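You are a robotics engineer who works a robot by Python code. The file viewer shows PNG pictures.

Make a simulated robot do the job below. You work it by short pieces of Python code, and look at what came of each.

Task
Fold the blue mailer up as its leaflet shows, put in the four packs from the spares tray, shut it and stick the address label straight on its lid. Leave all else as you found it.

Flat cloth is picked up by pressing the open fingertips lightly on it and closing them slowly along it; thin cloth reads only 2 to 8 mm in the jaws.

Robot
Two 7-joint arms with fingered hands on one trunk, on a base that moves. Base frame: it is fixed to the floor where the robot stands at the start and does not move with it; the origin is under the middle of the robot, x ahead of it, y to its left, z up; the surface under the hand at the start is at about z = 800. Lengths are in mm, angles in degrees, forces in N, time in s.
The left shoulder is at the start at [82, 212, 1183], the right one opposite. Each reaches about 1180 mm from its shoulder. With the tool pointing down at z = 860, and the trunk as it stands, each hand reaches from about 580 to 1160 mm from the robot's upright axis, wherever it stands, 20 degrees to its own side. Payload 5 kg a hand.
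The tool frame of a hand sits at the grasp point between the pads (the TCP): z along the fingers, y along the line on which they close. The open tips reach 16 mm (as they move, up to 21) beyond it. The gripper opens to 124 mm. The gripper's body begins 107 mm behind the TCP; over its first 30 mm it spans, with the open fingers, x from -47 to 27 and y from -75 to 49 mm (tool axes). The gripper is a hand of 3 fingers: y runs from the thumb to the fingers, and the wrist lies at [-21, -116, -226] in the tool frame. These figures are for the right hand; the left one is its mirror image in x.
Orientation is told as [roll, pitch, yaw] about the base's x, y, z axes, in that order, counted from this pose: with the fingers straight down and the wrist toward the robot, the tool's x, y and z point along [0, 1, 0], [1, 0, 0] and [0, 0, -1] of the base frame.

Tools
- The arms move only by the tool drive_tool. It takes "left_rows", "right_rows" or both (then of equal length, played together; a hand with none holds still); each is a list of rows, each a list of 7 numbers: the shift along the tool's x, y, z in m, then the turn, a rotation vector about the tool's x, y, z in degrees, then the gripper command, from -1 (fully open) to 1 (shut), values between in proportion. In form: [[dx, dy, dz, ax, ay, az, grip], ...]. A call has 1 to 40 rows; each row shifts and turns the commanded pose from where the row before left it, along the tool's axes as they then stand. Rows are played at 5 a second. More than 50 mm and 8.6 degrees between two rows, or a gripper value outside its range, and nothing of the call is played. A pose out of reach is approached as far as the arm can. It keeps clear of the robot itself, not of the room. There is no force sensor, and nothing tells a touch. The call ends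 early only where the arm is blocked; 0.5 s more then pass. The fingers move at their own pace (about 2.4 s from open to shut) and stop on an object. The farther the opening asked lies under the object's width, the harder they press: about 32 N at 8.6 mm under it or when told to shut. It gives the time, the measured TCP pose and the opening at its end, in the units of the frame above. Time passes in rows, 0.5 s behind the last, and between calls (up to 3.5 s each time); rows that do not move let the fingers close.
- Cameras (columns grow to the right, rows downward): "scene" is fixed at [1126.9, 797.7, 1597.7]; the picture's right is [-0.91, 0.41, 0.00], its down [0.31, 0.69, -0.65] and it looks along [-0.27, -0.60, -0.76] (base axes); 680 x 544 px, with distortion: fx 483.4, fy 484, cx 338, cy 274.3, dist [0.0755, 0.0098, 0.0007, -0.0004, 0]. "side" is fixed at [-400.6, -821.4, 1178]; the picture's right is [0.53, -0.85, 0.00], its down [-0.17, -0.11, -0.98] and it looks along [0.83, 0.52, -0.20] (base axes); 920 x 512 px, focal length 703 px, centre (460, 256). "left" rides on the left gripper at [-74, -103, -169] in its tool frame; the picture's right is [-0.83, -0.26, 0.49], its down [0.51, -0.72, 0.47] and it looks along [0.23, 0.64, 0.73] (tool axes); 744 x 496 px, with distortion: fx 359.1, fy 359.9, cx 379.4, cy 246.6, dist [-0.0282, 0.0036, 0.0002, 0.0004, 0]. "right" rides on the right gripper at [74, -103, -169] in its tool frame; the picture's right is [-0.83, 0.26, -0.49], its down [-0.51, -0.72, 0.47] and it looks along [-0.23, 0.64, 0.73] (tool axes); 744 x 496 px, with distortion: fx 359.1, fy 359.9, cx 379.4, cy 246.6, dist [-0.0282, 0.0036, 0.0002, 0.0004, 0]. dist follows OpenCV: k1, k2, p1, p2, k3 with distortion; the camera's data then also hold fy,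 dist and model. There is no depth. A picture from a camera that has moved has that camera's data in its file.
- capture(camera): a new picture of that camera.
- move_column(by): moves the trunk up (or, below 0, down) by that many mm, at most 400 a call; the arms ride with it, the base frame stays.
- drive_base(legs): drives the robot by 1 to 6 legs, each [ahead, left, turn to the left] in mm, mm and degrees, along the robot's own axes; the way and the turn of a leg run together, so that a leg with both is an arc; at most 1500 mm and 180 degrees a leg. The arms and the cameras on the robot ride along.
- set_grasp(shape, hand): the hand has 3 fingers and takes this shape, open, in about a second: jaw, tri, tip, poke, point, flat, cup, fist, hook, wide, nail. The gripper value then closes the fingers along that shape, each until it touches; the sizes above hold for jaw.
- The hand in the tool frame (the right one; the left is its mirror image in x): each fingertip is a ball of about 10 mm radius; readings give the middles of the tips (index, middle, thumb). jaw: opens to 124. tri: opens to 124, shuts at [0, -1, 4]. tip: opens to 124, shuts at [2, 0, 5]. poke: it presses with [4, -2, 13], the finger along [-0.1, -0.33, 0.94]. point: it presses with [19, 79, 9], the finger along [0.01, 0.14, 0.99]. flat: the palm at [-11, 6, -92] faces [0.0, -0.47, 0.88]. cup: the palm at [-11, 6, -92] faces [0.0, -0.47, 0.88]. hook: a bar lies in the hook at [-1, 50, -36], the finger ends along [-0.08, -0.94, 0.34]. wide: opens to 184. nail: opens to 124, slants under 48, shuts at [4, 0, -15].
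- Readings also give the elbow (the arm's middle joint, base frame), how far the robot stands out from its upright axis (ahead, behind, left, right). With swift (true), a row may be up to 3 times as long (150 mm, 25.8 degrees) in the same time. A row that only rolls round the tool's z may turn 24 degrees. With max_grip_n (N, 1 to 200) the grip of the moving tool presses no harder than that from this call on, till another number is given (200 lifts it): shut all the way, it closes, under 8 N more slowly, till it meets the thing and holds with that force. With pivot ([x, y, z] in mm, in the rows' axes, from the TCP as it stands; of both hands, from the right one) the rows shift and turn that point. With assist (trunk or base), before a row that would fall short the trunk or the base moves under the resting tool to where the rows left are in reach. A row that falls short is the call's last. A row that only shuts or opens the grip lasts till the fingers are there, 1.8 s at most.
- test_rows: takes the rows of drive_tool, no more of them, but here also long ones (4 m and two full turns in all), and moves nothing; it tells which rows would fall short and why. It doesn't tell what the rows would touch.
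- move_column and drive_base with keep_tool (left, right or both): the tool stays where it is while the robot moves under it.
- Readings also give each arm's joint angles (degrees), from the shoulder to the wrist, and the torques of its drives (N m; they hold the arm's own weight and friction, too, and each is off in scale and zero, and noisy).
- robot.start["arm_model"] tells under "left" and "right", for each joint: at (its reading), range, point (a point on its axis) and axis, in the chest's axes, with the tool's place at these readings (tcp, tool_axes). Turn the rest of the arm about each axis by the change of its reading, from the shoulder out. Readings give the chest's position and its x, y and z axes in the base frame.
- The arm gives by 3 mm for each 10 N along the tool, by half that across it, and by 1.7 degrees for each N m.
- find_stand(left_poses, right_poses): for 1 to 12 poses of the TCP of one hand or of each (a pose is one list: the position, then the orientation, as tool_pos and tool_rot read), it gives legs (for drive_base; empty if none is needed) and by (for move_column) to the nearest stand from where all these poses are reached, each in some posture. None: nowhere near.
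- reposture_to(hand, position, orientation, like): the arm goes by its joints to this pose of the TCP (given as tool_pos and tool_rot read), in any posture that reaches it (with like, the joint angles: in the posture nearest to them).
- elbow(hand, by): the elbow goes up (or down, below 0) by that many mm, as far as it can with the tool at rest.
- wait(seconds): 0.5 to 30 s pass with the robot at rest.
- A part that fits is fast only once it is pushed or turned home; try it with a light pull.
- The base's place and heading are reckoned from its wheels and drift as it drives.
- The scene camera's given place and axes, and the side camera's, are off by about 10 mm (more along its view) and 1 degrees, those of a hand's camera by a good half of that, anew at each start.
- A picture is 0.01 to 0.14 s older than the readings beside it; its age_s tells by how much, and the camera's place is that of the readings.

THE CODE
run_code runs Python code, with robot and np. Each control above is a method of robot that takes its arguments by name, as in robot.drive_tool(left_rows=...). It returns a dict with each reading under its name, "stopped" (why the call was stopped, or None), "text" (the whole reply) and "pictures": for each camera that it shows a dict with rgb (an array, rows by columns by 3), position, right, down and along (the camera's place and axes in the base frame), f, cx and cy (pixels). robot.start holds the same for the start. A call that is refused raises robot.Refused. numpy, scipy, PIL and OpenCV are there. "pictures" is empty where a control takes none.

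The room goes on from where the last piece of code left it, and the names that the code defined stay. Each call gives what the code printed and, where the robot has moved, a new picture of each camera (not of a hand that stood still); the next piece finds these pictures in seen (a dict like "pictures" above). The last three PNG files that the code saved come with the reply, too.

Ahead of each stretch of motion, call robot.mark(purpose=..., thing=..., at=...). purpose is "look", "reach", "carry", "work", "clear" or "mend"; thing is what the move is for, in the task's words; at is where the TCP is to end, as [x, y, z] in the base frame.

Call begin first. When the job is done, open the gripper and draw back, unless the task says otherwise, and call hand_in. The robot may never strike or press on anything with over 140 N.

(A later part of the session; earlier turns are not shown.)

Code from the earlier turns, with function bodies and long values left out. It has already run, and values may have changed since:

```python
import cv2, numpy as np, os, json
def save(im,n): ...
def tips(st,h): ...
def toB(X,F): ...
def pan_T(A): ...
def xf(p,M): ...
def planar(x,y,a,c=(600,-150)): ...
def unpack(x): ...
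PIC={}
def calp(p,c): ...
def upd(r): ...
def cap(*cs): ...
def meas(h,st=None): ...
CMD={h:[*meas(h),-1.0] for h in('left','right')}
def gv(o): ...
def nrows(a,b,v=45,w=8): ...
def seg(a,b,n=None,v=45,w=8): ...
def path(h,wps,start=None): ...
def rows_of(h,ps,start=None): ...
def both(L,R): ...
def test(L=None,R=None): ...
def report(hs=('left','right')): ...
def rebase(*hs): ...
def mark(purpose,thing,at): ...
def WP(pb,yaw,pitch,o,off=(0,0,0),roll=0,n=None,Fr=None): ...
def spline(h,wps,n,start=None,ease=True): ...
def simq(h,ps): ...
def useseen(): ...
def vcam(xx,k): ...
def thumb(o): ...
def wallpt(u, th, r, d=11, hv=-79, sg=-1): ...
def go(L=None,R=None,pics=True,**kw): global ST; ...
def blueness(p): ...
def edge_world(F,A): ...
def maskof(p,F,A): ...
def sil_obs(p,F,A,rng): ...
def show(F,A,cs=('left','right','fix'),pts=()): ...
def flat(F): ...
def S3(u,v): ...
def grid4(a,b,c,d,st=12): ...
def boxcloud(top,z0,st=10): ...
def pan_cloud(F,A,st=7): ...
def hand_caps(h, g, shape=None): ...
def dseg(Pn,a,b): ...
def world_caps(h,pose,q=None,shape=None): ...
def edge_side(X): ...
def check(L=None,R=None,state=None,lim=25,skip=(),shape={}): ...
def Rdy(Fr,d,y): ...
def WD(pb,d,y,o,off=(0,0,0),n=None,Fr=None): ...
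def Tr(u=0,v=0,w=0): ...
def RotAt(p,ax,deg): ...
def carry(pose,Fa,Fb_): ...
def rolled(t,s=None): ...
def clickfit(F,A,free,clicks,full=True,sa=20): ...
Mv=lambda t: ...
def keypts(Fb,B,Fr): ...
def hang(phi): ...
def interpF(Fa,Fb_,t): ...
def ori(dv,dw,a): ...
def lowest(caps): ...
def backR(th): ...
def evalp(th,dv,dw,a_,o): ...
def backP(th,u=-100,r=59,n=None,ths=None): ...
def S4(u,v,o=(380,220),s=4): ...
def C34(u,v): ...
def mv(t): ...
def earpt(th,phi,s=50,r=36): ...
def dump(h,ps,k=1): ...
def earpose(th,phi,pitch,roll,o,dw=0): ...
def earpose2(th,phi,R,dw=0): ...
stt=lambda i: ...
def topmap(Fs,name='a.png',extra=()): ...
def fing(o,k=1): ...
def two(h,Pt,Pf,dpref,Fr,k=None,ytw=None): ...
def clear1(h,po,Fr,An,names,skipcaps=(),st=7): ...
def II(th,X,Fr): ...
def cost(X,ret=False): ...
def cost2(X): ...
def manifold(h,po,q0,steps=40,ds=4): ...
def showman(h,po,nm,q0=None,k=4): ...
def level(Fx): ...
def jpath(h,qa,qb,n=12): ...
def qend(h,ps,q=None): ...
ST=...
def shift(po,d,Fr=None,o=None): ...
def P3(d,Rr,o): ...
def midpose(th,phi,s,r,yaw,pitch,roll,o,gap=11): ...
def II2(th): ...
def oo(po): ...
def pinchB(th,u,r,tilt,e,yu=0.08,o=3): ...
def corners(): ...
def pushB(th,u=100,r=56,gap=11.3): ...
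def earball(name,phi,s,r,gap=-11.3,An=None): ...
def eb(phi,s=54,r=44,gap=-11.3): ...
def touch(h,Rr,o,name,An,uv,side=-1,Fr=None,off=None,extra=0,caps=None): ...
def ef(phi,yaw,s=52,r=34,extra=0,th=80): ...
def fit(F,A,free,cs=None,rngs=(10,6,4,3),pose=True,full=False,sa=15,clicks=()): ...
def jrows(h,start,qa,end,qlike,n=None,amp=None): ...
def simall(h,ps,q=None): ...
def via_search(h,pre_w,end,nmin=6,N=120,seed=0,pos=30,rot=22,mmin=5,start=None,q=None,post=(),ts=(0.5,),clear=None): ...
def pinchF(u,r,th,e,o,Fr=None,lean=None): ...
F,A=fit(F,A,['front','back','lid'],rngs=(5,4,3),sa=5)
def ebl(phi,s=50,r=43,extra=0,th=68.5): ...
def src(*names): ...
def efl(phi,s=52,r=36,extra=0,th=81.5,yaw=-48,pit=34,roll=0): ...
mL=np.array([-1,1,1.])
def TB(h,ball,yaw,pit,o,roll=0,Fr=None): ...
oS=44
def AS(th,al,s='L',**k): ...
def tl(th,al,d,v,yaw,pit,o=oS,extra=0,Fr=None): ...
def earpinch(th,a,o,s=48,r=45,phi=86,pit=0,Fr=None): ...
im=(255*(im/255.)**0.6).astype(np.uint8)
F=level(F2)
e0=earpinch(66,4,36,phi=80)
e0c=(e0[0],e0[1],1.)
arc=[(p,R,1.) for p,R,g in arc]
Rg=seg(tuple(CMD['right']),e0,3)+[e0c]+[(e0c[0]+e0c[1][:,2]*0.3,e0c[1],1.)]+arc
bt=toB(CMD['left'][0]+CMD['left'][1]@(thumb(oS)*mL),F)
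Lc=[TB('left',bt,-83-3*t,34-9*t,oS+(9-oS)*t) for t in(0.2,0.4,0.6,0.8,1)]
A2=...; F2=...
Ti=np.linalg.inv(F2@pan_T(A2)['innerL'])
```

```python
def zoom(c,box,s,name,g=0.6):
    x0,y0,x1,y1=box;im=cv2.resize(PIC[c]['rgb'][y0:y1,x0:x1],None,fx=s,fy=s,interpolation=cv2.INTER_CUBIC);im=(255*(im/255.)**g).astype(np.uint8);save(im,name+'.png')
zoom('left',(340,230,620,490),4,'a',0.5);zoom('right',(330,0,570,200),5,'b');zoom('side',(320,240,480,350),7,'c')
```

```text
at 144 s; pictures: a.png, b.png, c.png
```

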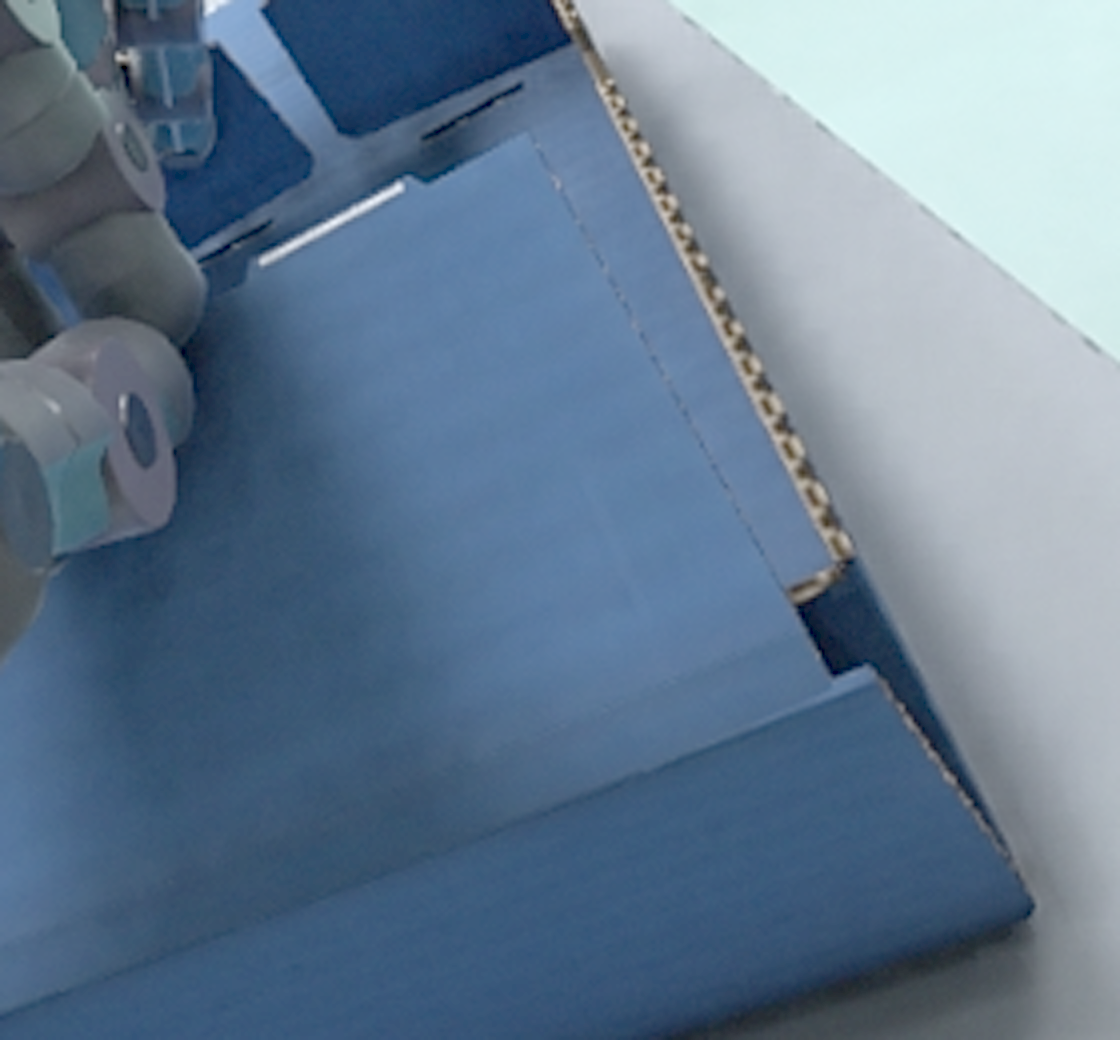

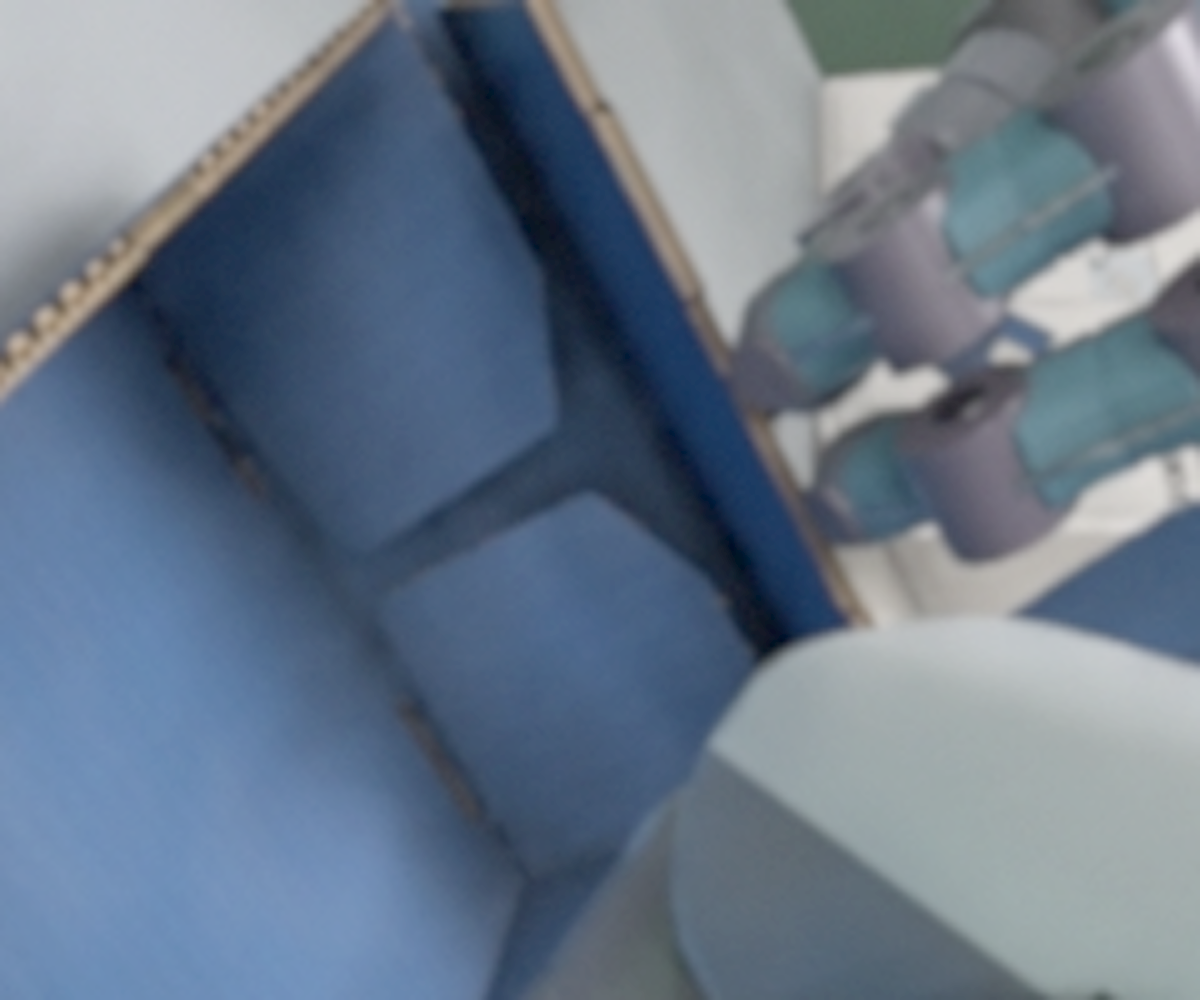

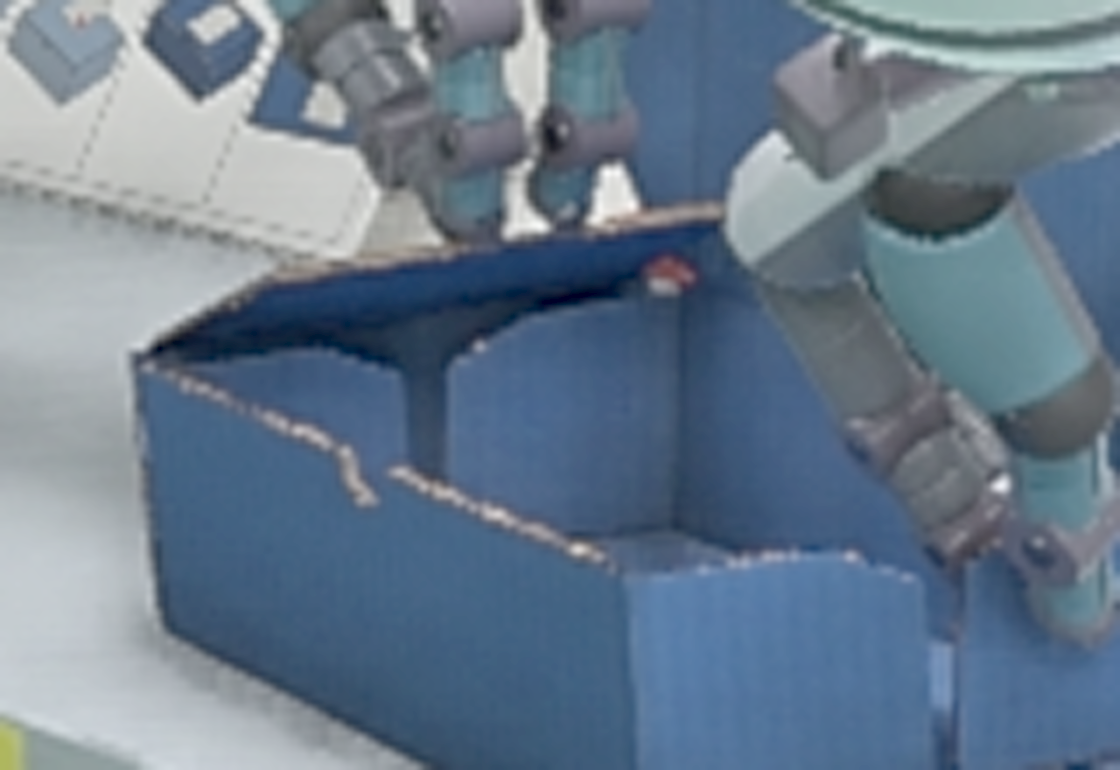

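```python
def zc(box,s,x,y): return np.array([box[0]+(x+.5)/s-.5,box[1]+(y+.5)/s-.5])
bl=(340,230);br=(330,0);bs=(320,240)
cl=[('left','sideL',-196,-79,zc(bl,4,872,672)),('left','sideL',-123.5,-79.5,zc(bl,4,1028,905)),('left','innerL',-273.5,-72.5,zc(bl,4,530,136)),('left','spineL',-196.5,-75.5,zc(bl,4,835,680)),('left','front',-119,-151,zc(bl,4,845,558)),
('side','sideL',-196,-79,zc(bs,7,135,355)),('side','innerL',-273.5,-72.5,zc(bs,7,272,275)),('side','front',119,-151,zc(bs,7,625,573)),('side','front',-119,-80,zc(bs,7,165,628)),('right','back',-119,80,zc(br,5,527,878)),('right','front',119,-151,np.array([263,143.])),('right','sideR',196,-79,np.array([57,338.])),('right','sideR',123,79,np.array([369,370.]))]
F2,A2=clickfit(F,dict(A,back=84,lid=4,sideL=82,spineL=55,innerL=20,earBL=87,earFL=87,earBR=88,front=87),['sideL','spineL','innerL','front'],cl,full=False)
F3,A3=fit(F2,A2,['back','lid','earBR'],pose=False)
show(F2,A3)
Ti=np.linalg.inv(F2@pan_T(A3)['innerL'])
print([np.round((Ti@np.r_[t,1])[:3]+[202.5,0,0],1) for t in tips(ST,'left')])
```

```text
click [ 0.7 -1.2 -0.   0.   0.   0.1] {'sideL': np.float64(81.4), 'spineL': np.float64(55.8), 'innerL': np.float64(18.7), 'front': np.float64(87.5)} [0.9 2.2 0.9 0.1 0.2 1.  0.7 0.5 0.4 2.9 0.2 0.9 4.9]
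fit shift [] {'back': (81.7, 84), 'lid': (7.1, 58), 'earBR': (88.0, 17)} n [281, 157, 31, 16] mad 0.47
[array([-72.2, -14.1,  -8.4]), array([-76.3,  10.5,  -8.9]), array([-56.4,  -7.1, -12.7])]
at 144 s; pictures: a.png, b.png, c.png
```

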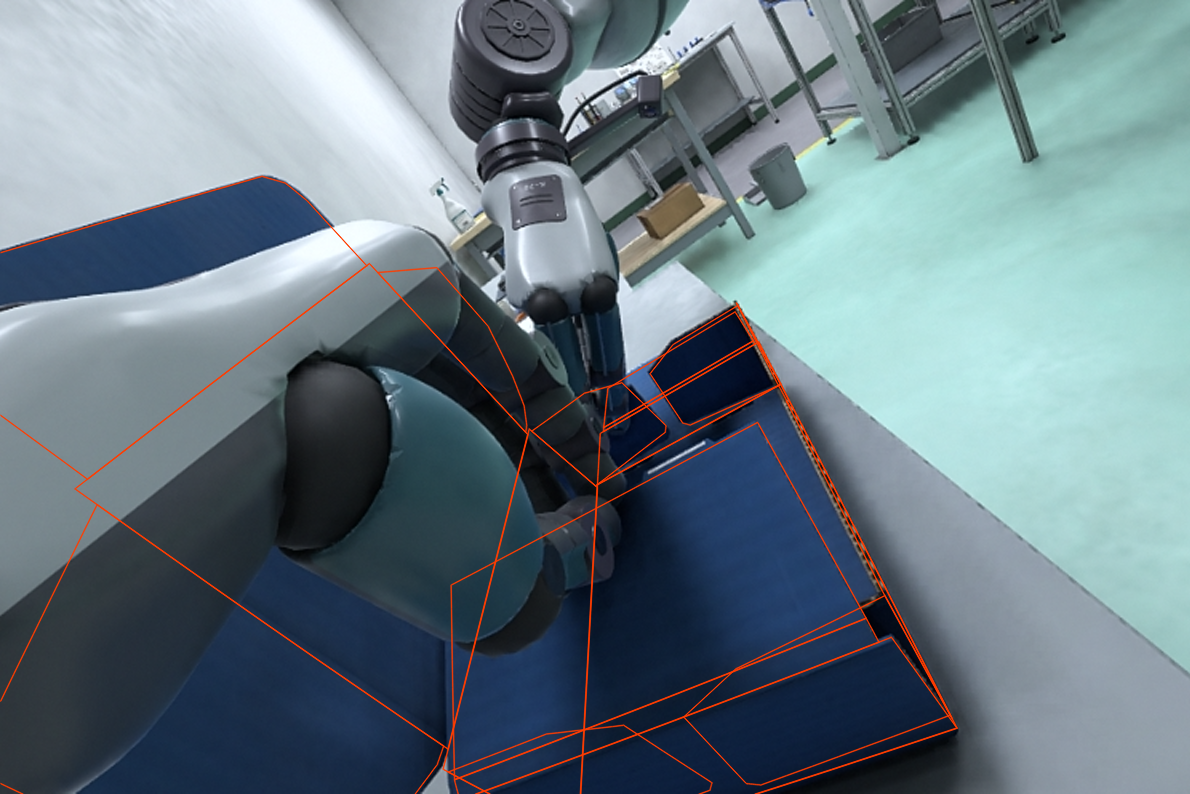

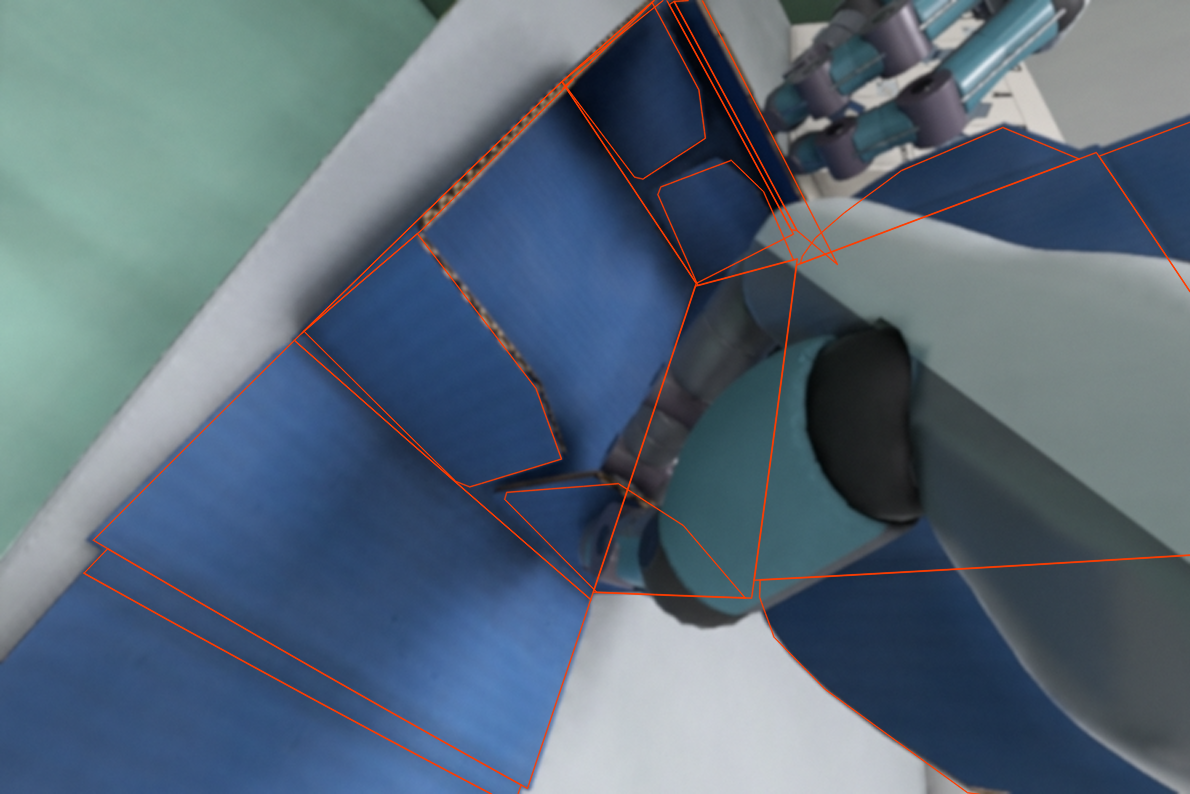

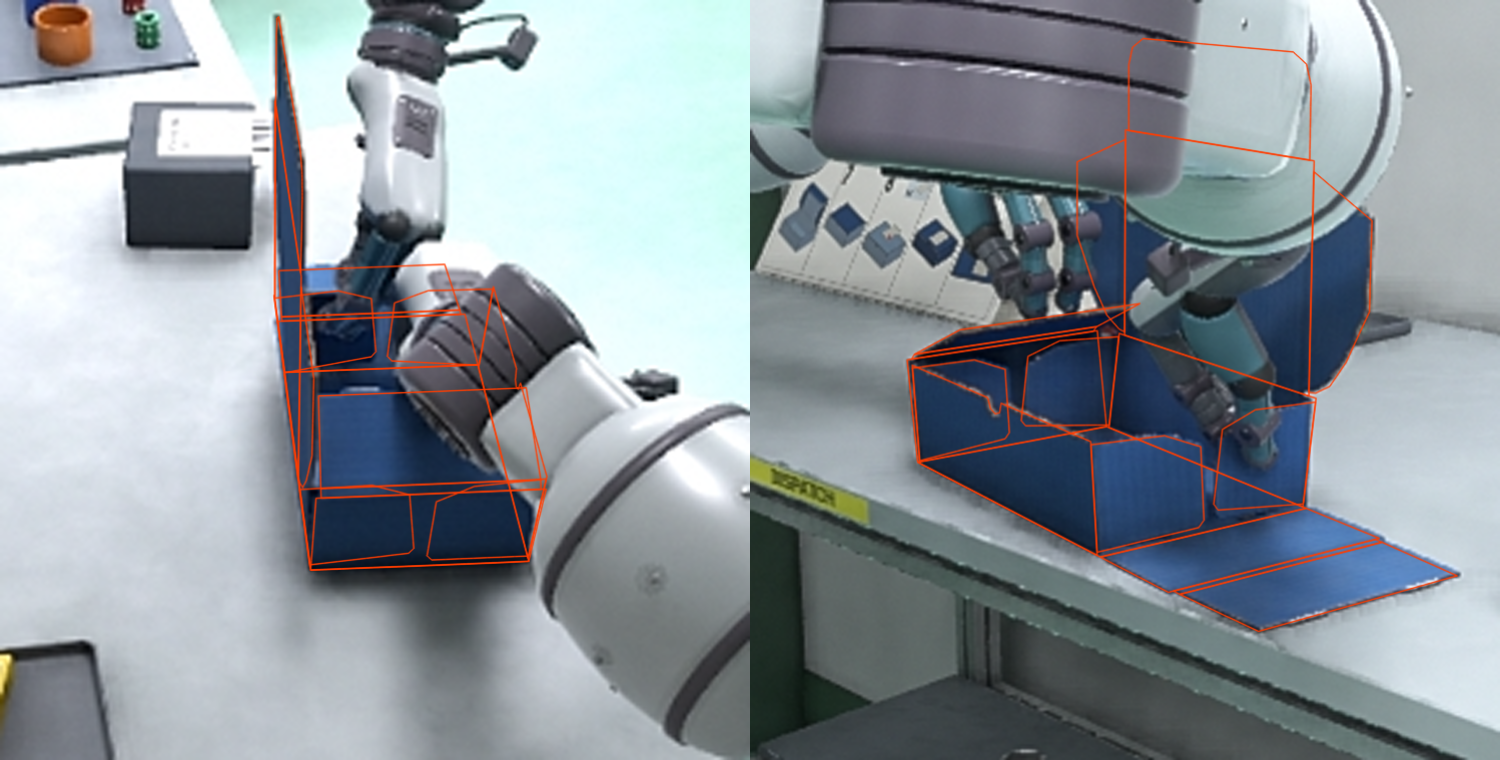

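```python
F=level(F2);A.update(front=87.5,back=82.5,lid=6,earBL=88,earFL=88,sideL=81.4,spineL=56,innerL=18.5,earBR=88)
def fm(o): return np.array([-3.75,9.5+o/2,4.5])
def FB(h,ball,yaw,pit,o,roll=0,Fr=None):
    return WP(ball,yaw,pit,o,off=fm(o)*(mL if h=='left' else 1),roll=roll,Fr=Fr)
cur=tuple(CMD['left']);print(toB(cur[0]+cur[1]@(fm(9)*mL),F))
oR=45
b1=FB('left',(-85,2,122),-87,27,9);b2=FB('left',(-112,2,125),-88,29,9);b3=FB('left',(-138,2,125),-89,31,9)
b1,b2,b3=[(p,R,cur[2]) for p,R,g in(b1,b2,b3)]
Lo2=[FB('left',(-153,2,123),-90,33,21),FB('left',(-161,2,120.5),-90,35,33),FB('left',(-164,2,119),-90,36,oR)]
LL=[b1,b2,b3]+Lo2;dump(0,LL)
check(LL,None,(F,dict(A,sideL=59,spineL=36,innerL=12)),skip=('innerL','earBR'))
mark('work','blue mailer: roll the left inner wall over',LL[-1][0])
go(LL,None)
```

```text
[-64.6   3.5 114.4]
0 [-99.3  -2.5 119.7] d [ 45.   2. -89.] y [89.  5. 45.] g 0.85
1 [-126.3   -2.3  122.1] d [ 48.   2. -87.] y [87.  3. 48.] g 0.85
2 [-152.3   -2.   121.6] d [ 51.   1. -86.] y [86.  1. 52.] g 0.85
3 [-172.2   -1.8  115.9] d [ 54.   0. -84.] y [84.  0. 54.] g 0.66
4 [-184.9   -1.8  109.3] d [ 57.   0. -82.] y [82.  0. 57.] g 0.47
5 [-192.5   -1.7  103.8] d [ 59.   0. -81.] y [81.  0. 59.] g 0.27
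  joints {'left': (32, 0, array([ 75.,  56., -45., 112., 110., -50., -45.]))} {'left': array([ 62.,  62., -34., 106., 131., -55., -69.]), 'right': array([117.,  51., -99., 106., 105., -41., -64.])}
t 145.3
left B [-193.7   -3.1  103.9] err [-1.2 -1.4  0.1] rot [ 0.6 -0.3 -0.1] open 46.1 q [60.9, 61.8, -33.6, 106.4, 131.1, -55.0, -70.3] elbow [-673. -343.  182.]
   tips [[-161.1, -11.6, 122.1], [-162.1, 11.5, 121.2], [-216.9, -2.2, 81.6]] tool [[-8.2, 37.1, 4.6], [14.9, 35.6, 4.9], [0.7, -31.9, 4.2]] tq [25.06, 17.88, 13.97, 2.22, 1.64, 0.99, -0.84]
right B [117.3  30.5  51.7] err [-1.8 -0.5  0.3] rot [-0.2 -0.  -0.1] open 0.1 q [117.2, 50.9, -98.6, 105.5, 104.7, -40.9, -63.9] elbow [ 522. -354.  353.]
   tips [[113.7, 29.1, 46.3], [111.7, 46.1, 53.3], [130.3, 33.2, 49.6]] tool [[3.2, 3.6, 4.5], [-15.2, 5.1, 4.3], [-1.3, -13.1, 2.8]] tq [35.48, 1.08, 17.84, 2.18, 0.44, 0.97, 0.35]
at 145 s; pictures: scene, left, side
```

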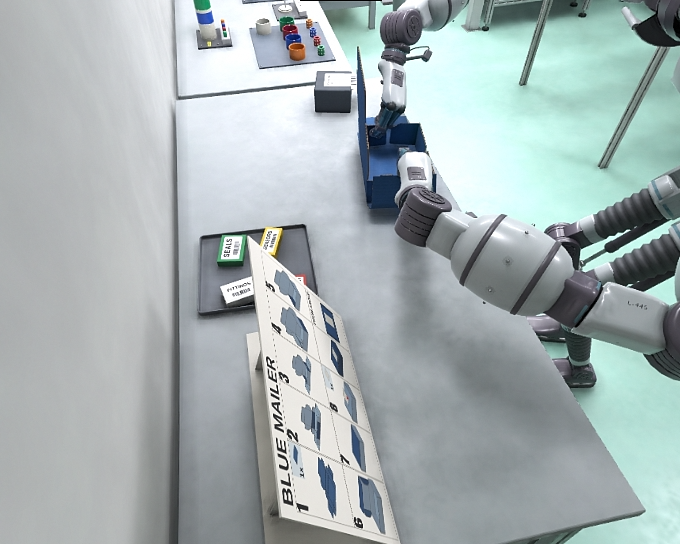

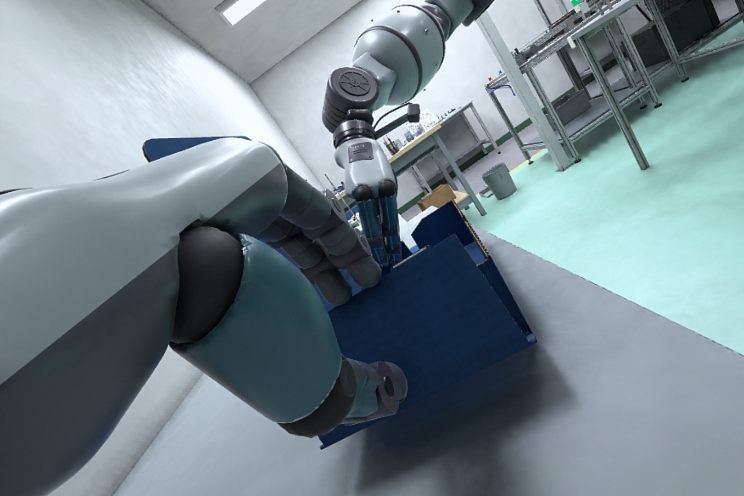

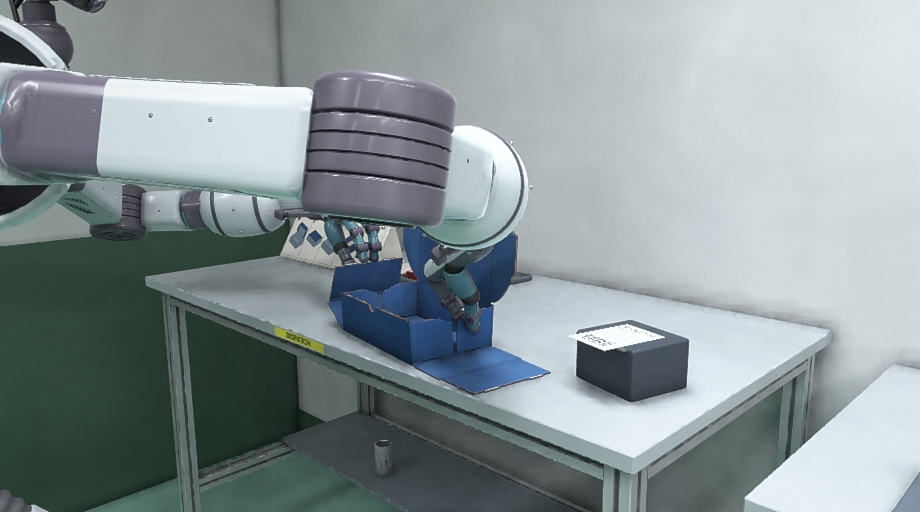

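```python
useseen();cap('right')
cl=[('left','sideL',-196,-79,np.array([536,342.])),('left','innerL',-273.5,-72.5,np.array([455.5,234.])),('left','sideL',-196,79,np.array([321,448.])),('side','sideL',-196,-79,np.array([328.5,304.])),('side','innerL',-273.5,-72.5,np.array([335,267.])),('side','front',119,-151,zc(bs,7,625,573)),('side','front',-119,-80,zc(bs,7,165,628)),('right','back',-119,80,zc(br,5,527,878)),('right','front',119,-151,np.array([263,143.])),('right','sideR',196,-79,np.array([57,338.]))]
F2,A2=clickfit(F,dict(A,sideL=55,spineL=45,innerL=10),['sideL','spineL','innerL'],cl,full=False)
show(F2,A2)
Ti=np.linalg.inv(F2@pan_T(A2)['innerL'])
print([np.round((Ti@np.r_[t,1])[:3]+[202.5,0,0],1) for t in tips(ST,'left')])
```

```text
click [-0.3  0.3  0.   0.   0.  -0.2] {'sideL': np.float64(31.0), 'spineL': np.float64(64.6), 'innerL': np.float64(15.9)} [0.5 0.9 2.3 1.8 0.5 0.6 0.4 3.8 1.2 1. ]
[array([-80.3, -12.3,  -4.7]), array([-79.1,  10.8,  -5.3]), array([-22.2,  -3.1, -41.9])]
at 146 s; pictures: a.png, b.png, c.png
```

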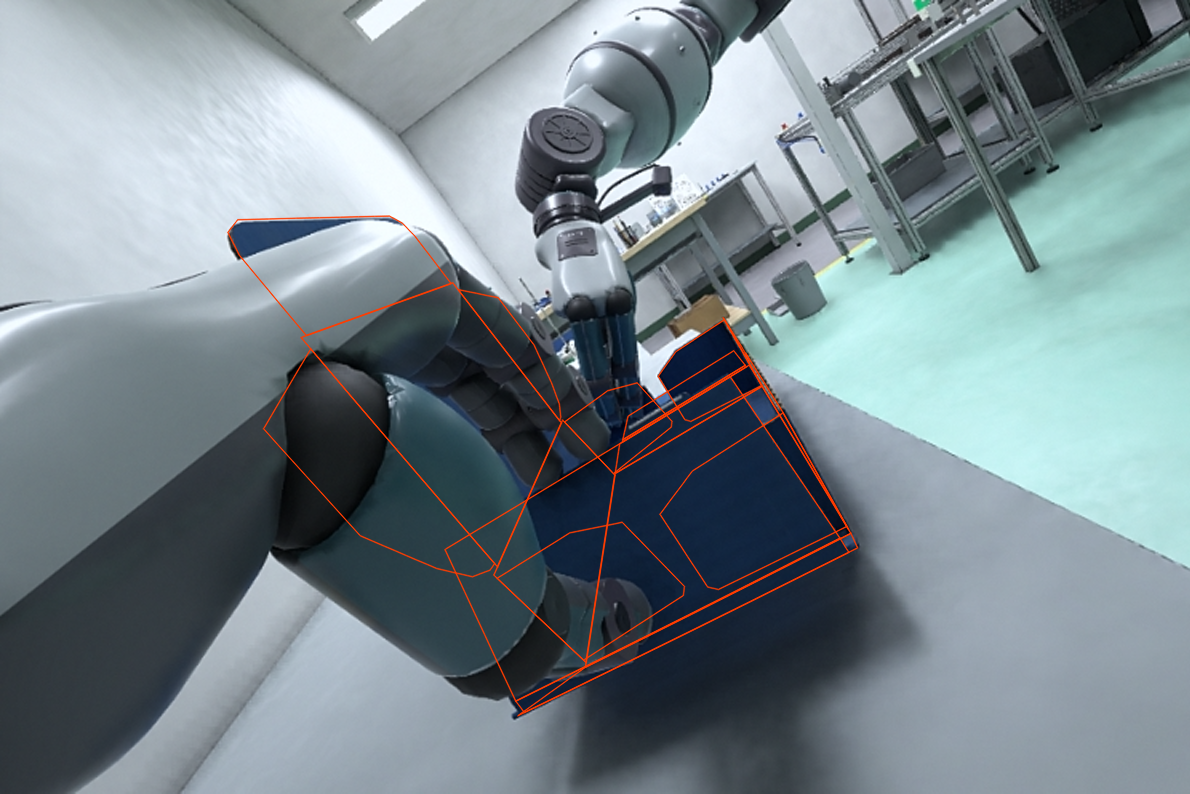

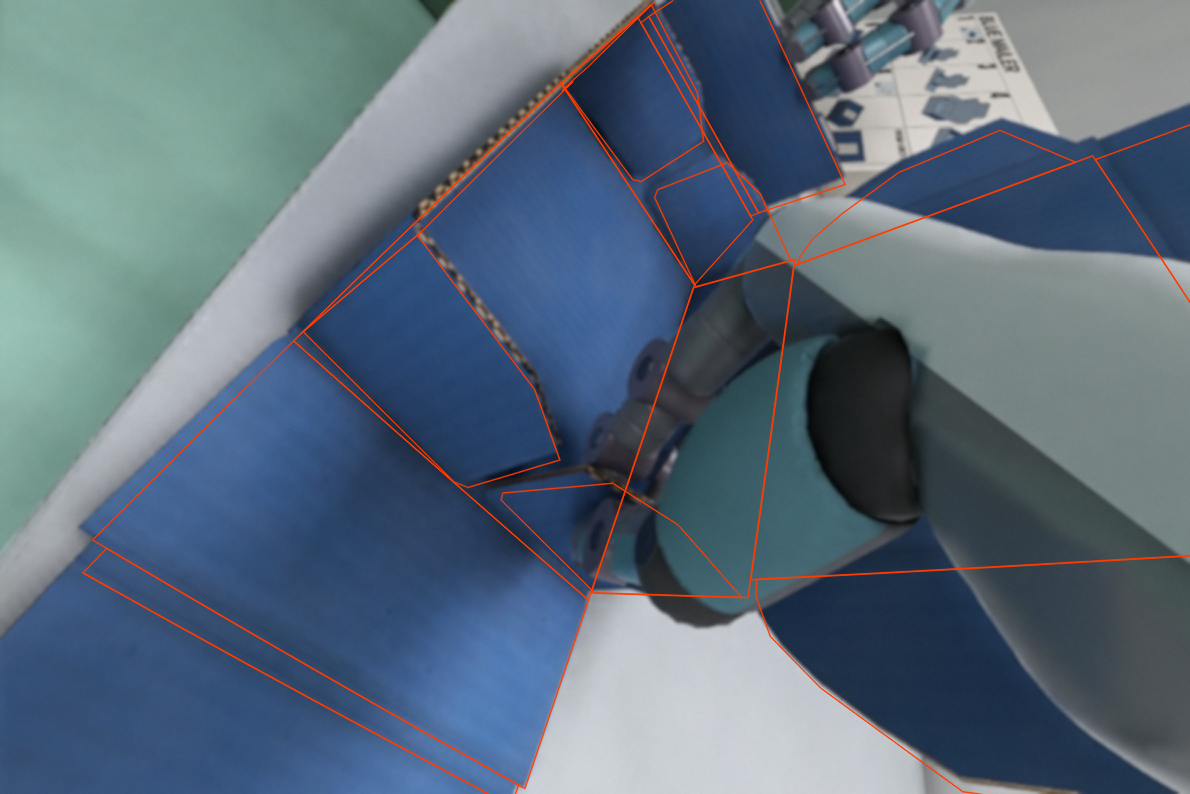

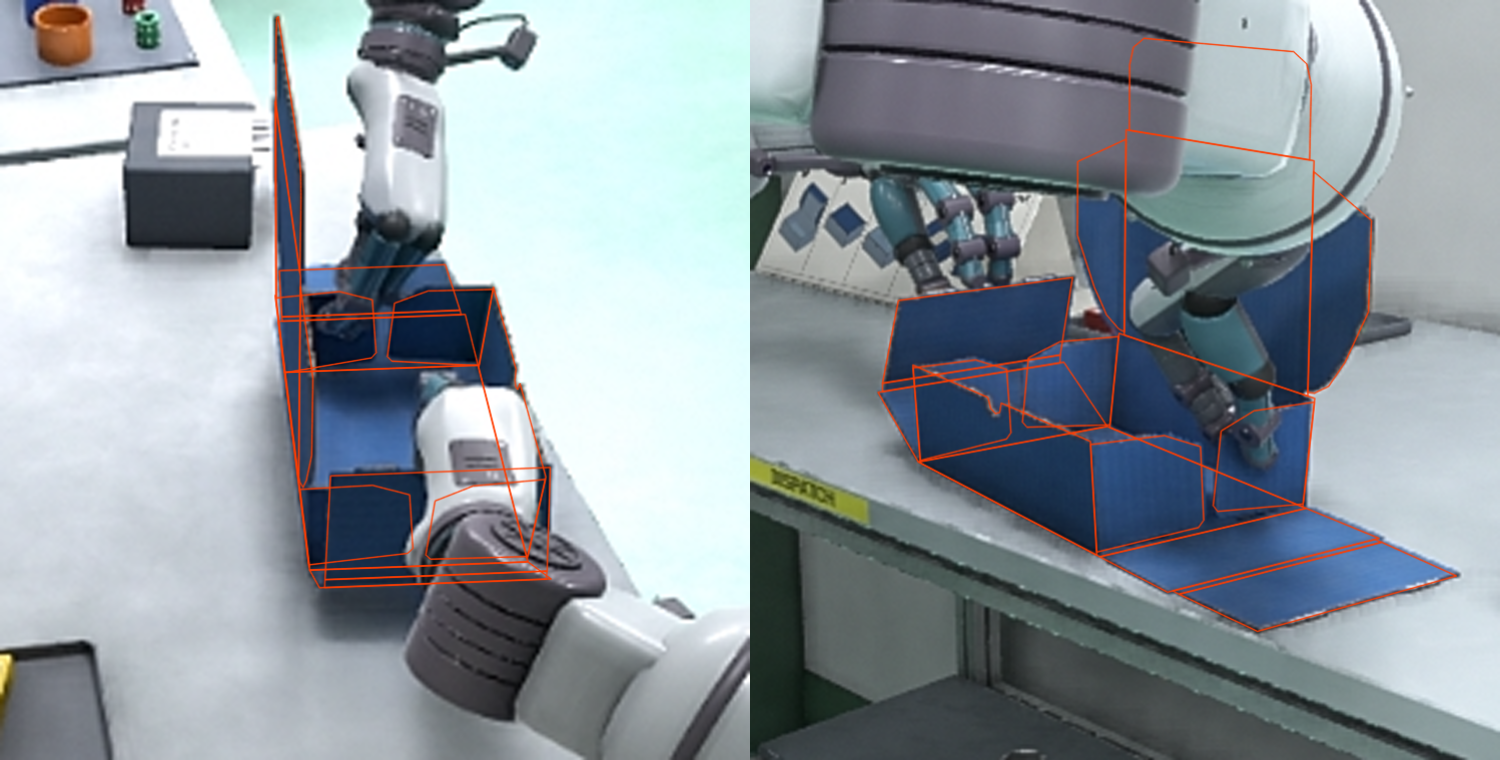

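```python
A.update(sideL=33,spineL=42,innerL=12)
LL=spline('left',[FB('left',(-180,3,128),-90,36,oR),FB('left',(-198,4,134),-90,37,oR),FB('left',(-211,5,124),-90,37,oR),FB('left',(-208,6,98),-90,38,oR)],6)
for po in LL: print(toB(po[0]+po[1]@(fm(oR)*mL),F))
check(LL,None,(F,A),skip=('earBR',))
mark('mend','blue mailer: fingers onto the face of the left inner wall',LL[-1][0])
go(LL,None)
```

```text
[-172.9    2.6  124.6]
[-185.8    3.3  130.5]
[-201.     4.2  133.4]
[-211.     5.   122.2]
[-210.4    5.2  109.7]
[-208.    6.   98.]
  near ('left', 'idx', 'innerL') 3.4 row 1
  near ('left', 'mid', 'innerL') 3.5 row 1
  joints {'left': (28, 5, array([ 56.,  63., -31., 102., 136., -58., -77.]))} {'left': array([ 56.,  63., -31., 102., 136., -58., -77.]), 'right': array([117.,  51., -99., 106., 105., -41., -64.])}
t 148.0
left B [-236.6    1.    81.8] err [-0.6 -1.3 -0. ] rot [ 0.4  0.3 -0.1] open 44.6 q [55.8, 63.3, -30.2, 102.7, 136.2, -58.3, -77.6] elbow [-685. -364.  184.]
   tips [[-207.7, -7.8, 97.6], [-208.2, 16.8, 97.8], [-260.7, 1.7, 58.3]] tool [[-8.6, 32.6, 5.2], [16.0, 32.2, 4.8], [0.5, -33.4, 3.9]] tq [24.47, 21.78, 14.53, 1.95, 2.13, 0.75, -0.76]
right B [117.7  30.5  52. ] err [-1.5 -0.6  0.6] rot [-0.  -0.1 -0.1] open 0.1 q [117.2, 51.0, -98.6, 105.7, 104.6, -40.7, -63.8] elbow [ 525. -353.  354.]
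   tips [[113.0, 24.1, 43.4], [111.5, 46.1, 54.8], [129.6, 30.9, 49.0]] tool [[9.0, 4.9, 5.7], [-15.7, 5.6, 3.3], [1.1, -11.9, 2.8]] tq [34.15, 0.61, 17.29, 1.34, 0.53, 0.93, 0.28]
at 148 s; pictures: scene, left, side
```

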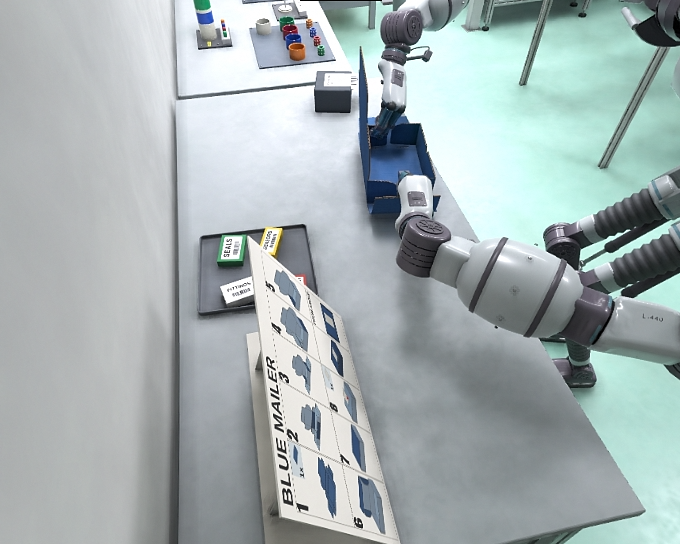

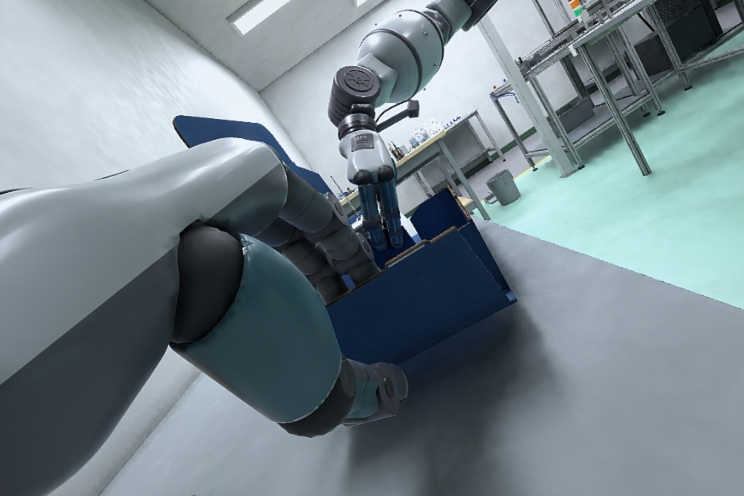

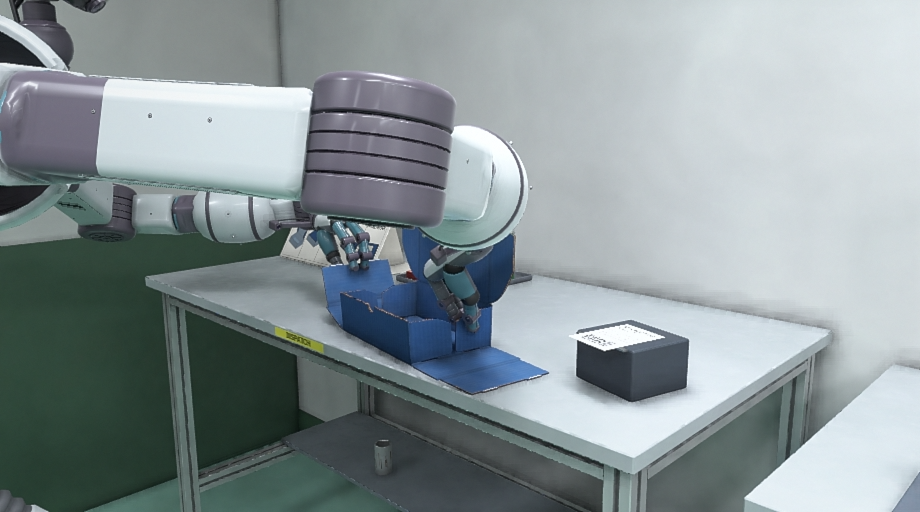

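```python
useseen();cap('right')
cl=[('left','sideL',-196,-79,np.array([517,300.])),('left','innerL',-273.5,-72.5,np.array([457,229.])),('side','sideL',-196,-79,np.array([327,306.])),('side','innerL',-273.5,-72.5,np.array([321.5,268.])),('side','innerL',-273.5,72.5,np.array([386,260.])),('side','front',119,-151,np.array([410,322.])),('side','front',-119,-80,np.array([344,330.])),('side','sideR',273.5,72.5,np.array([548,373.5]))]
F2,A2=clickfit(F,dict(A,sideL=28,spineL=35,innerL=5),['sideL','spineL','innerL'],cl,full=False)
F3,A3=fit(F2,A2,['sideL','spineL','back','lid','front'],full=False)
show(F3,A3)
Ti=np.linalg.inv(F3@pan_T(A3)['innerL'])
print([np.round((Ti@np.r_[t,1])[:3]+[202.5,0,0],1) for t in tips(ST,'left')])
```

```text
click [ 1.8 -0.1 -0.  -0.   0.  -0.3] {'sideL': np.float64(21.1), 'spineL': np.float64(38.6), 'innerL': np.float64(8.1)} [0.9 0.2 1.6 0.3 0.5 1.5 0.9 1.4]
fit shift [-4.5  0.1 -0. ] {'sideL': (22.6, 26), 'spineL': (40.3, 2), 'back': (83.3, 84), 'lid': (6.1, 63), 'front': (89.0, 72)} n [329, 141, 74, 32] mad 0.46
[array([-62.9,  -9. ,  10.3]), array([-63.3,  15.6,   9.8]), array([-43. ,   0.2, -52.7])]
at 148 s; pictures: a.png, b.png, c.png
```

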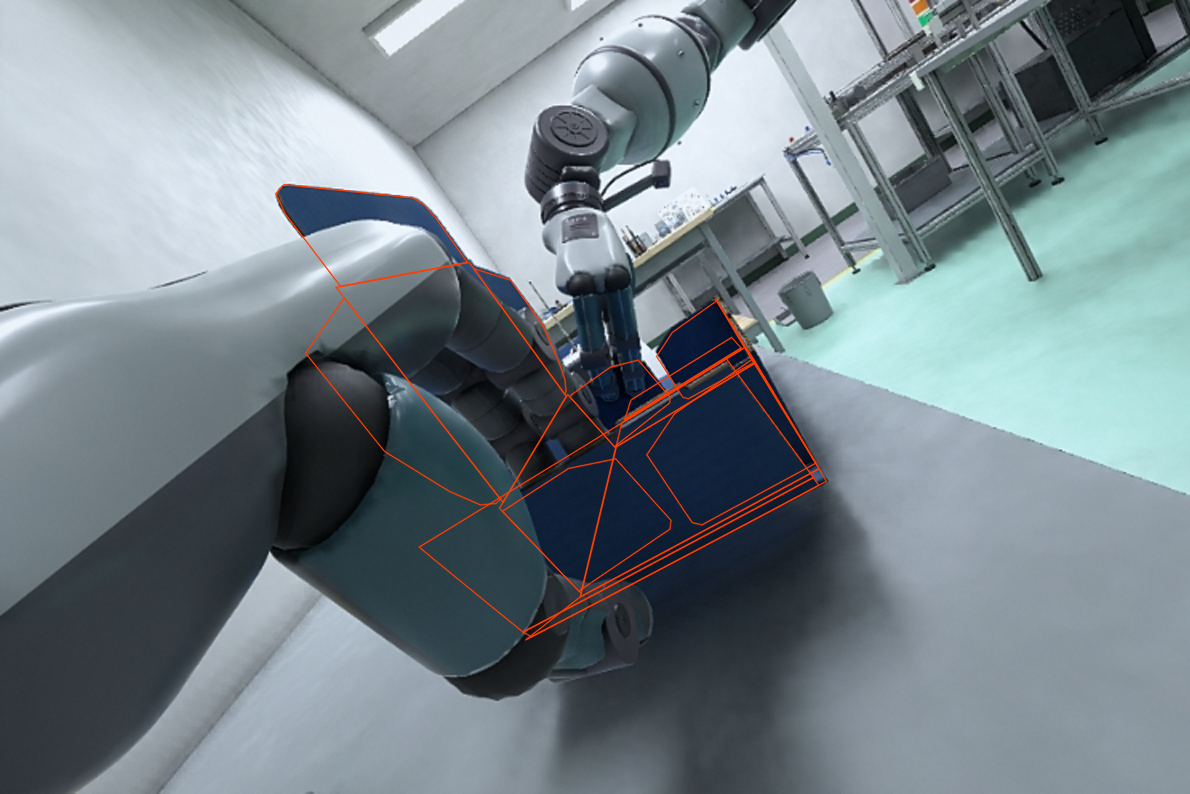

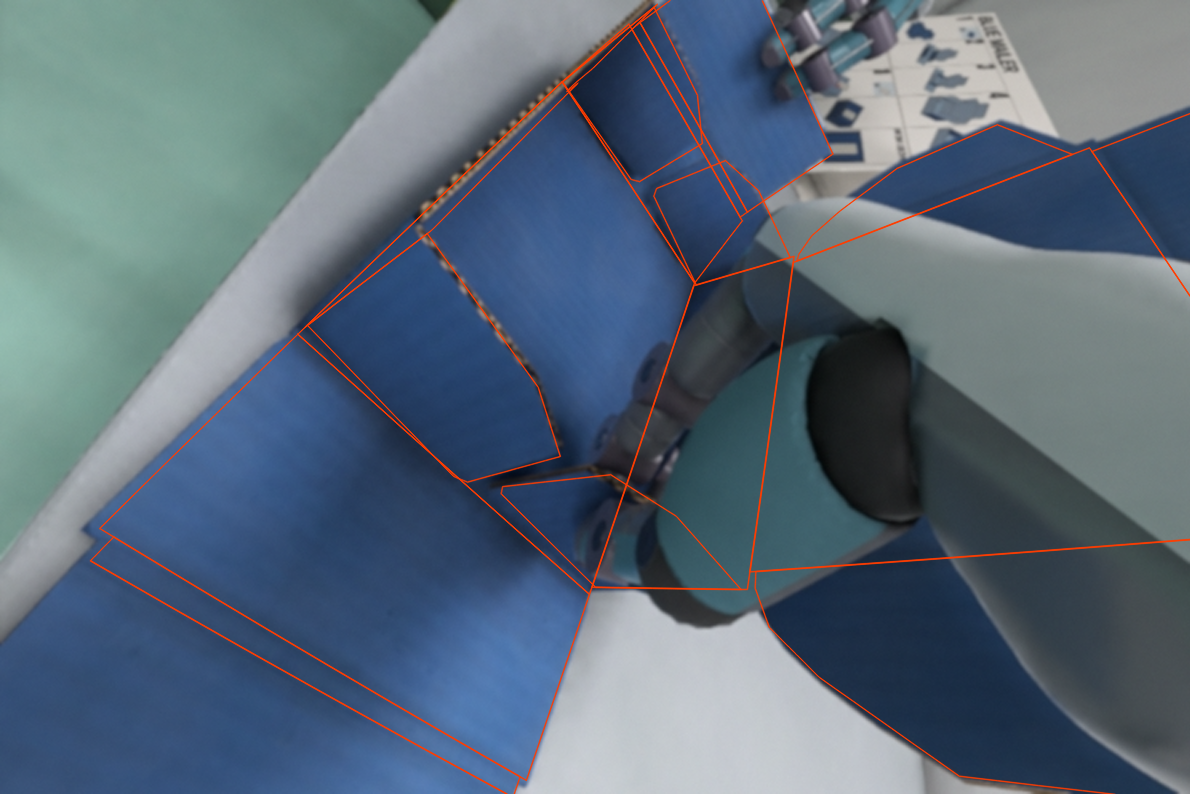

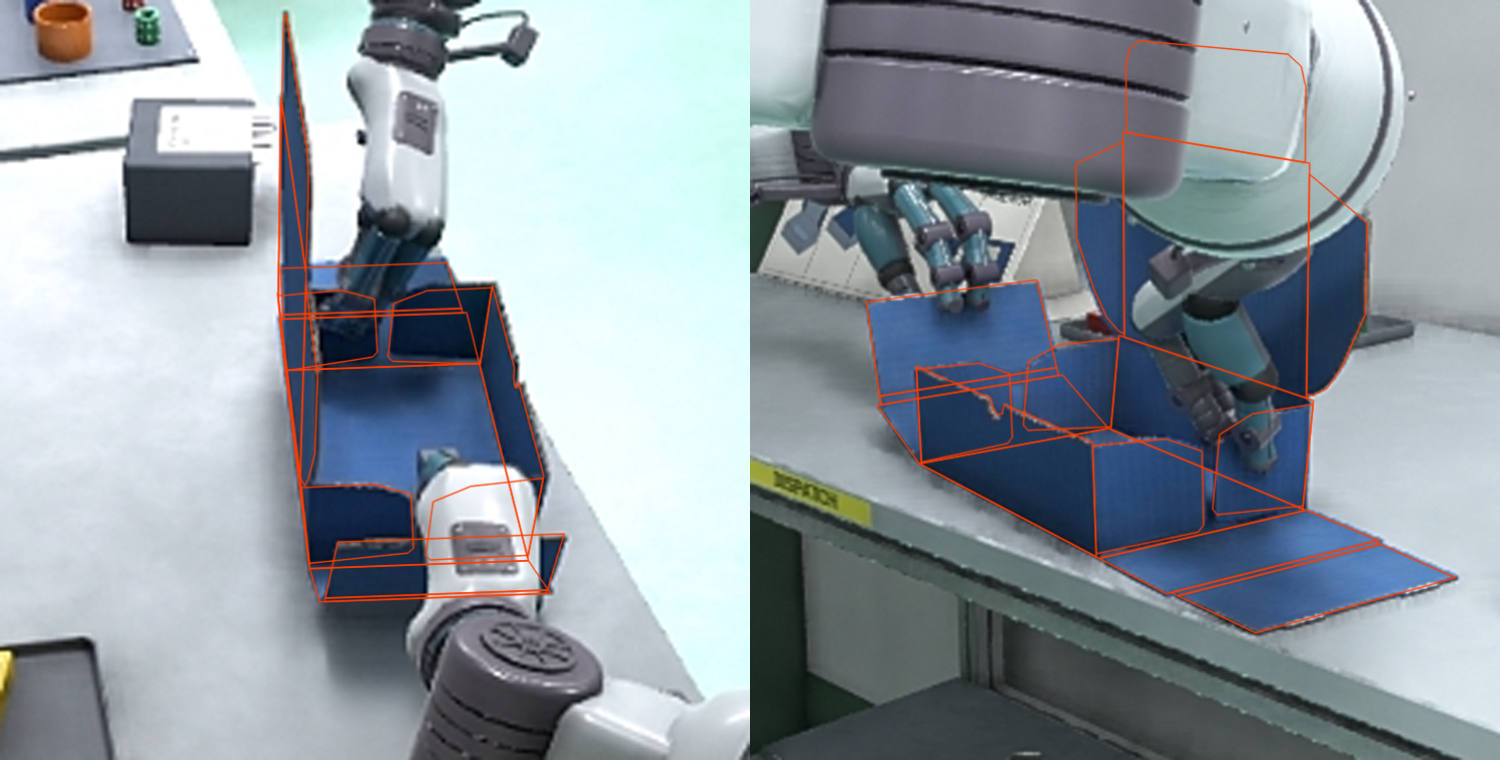

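```python
F=level(interpF(F2,F3,0.6));A.update(sideL=22,spineL=39,innerL=8,back=83.3,lid=6,front=88)
LL=spline('left',[FB('left',(-206,6,124),-90,38,oR),FB('left',(-226,6,130),-90,39,oR),FB('left',(-247,6,118),-90,39,oR),FB('left',(-238,6,88),-90,40,oR)],7)
for po in LL: print(toB(po[0]+po[1]@(fm(oR)*mL),F))
check(LL,None,(F,A),skip=('earBR',))
mark('mend','blue mailer: fingers onto the face of the left inner wall',LL[-1][0])
go(LL,None)
```

```text
[-206.1    5.4  112.1]
[-206.     6.   123.9]
[-221.6    6.   129.6]
[-240.8    6.   125.1]
[-247.     6.   113.7]
[-244.6    6.   100.4]
[-238.    6.   88.]
  joints {'left': (23, 4, array([ 54.,  66., -27., 100., 141., -62., -80.]))} {'left': array([ 53.,  64., -28.,  99., 140., -62., -82.]), 'right': array([117.,  51., -99., 106., 105., -41., -64.])}
t 149.9
left B [-265.7    0.9   68.9] err [-0.3 -1.3 -2. ] rot [ 0.1  0.2 -0.2] open 44.6 q [52.9, 63.7, -27.9, 99.3, 140.3, -61.7, -82.6] elbow [-687. -379.  182.]
   tips [[-237.4, -7.8, 85.8], [-237.9, 16.8, 85.8], [-288.9, 1.5, 44.5]] tool [[-8.6, 32.6, 5.2], [16.0, 32.2, 4.8], [0.5, -33.4, 3.9]] tq [23.31, 23.71, 15.05, 2.59, 2.28, 0.6, -0.74]
right B [118.3  31.2  51.6] err [-1.5 -0.5  0.2] rot [-0.2 -0.  -0.1] open 0.1 q [117.1, 51.0, -98.6, 105.6, 104.6, -40.8, -63.9] elbow [ 528. -351.  352.]
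   tips [[113.4, 27.9, 44.6], [112.1, 47.9, 53.1], [131.5, 34.4, 48.8]] tool [[5.5, 5.0, 5.4], [-16.3, 5.6, 4.9], [-1.5, -13.3, 3.6]] tq [34.32, 0.57, 17.87, 1.42, 0.58, 1.02, 0.27]
at 150 s; pictures: scene, left, side
```

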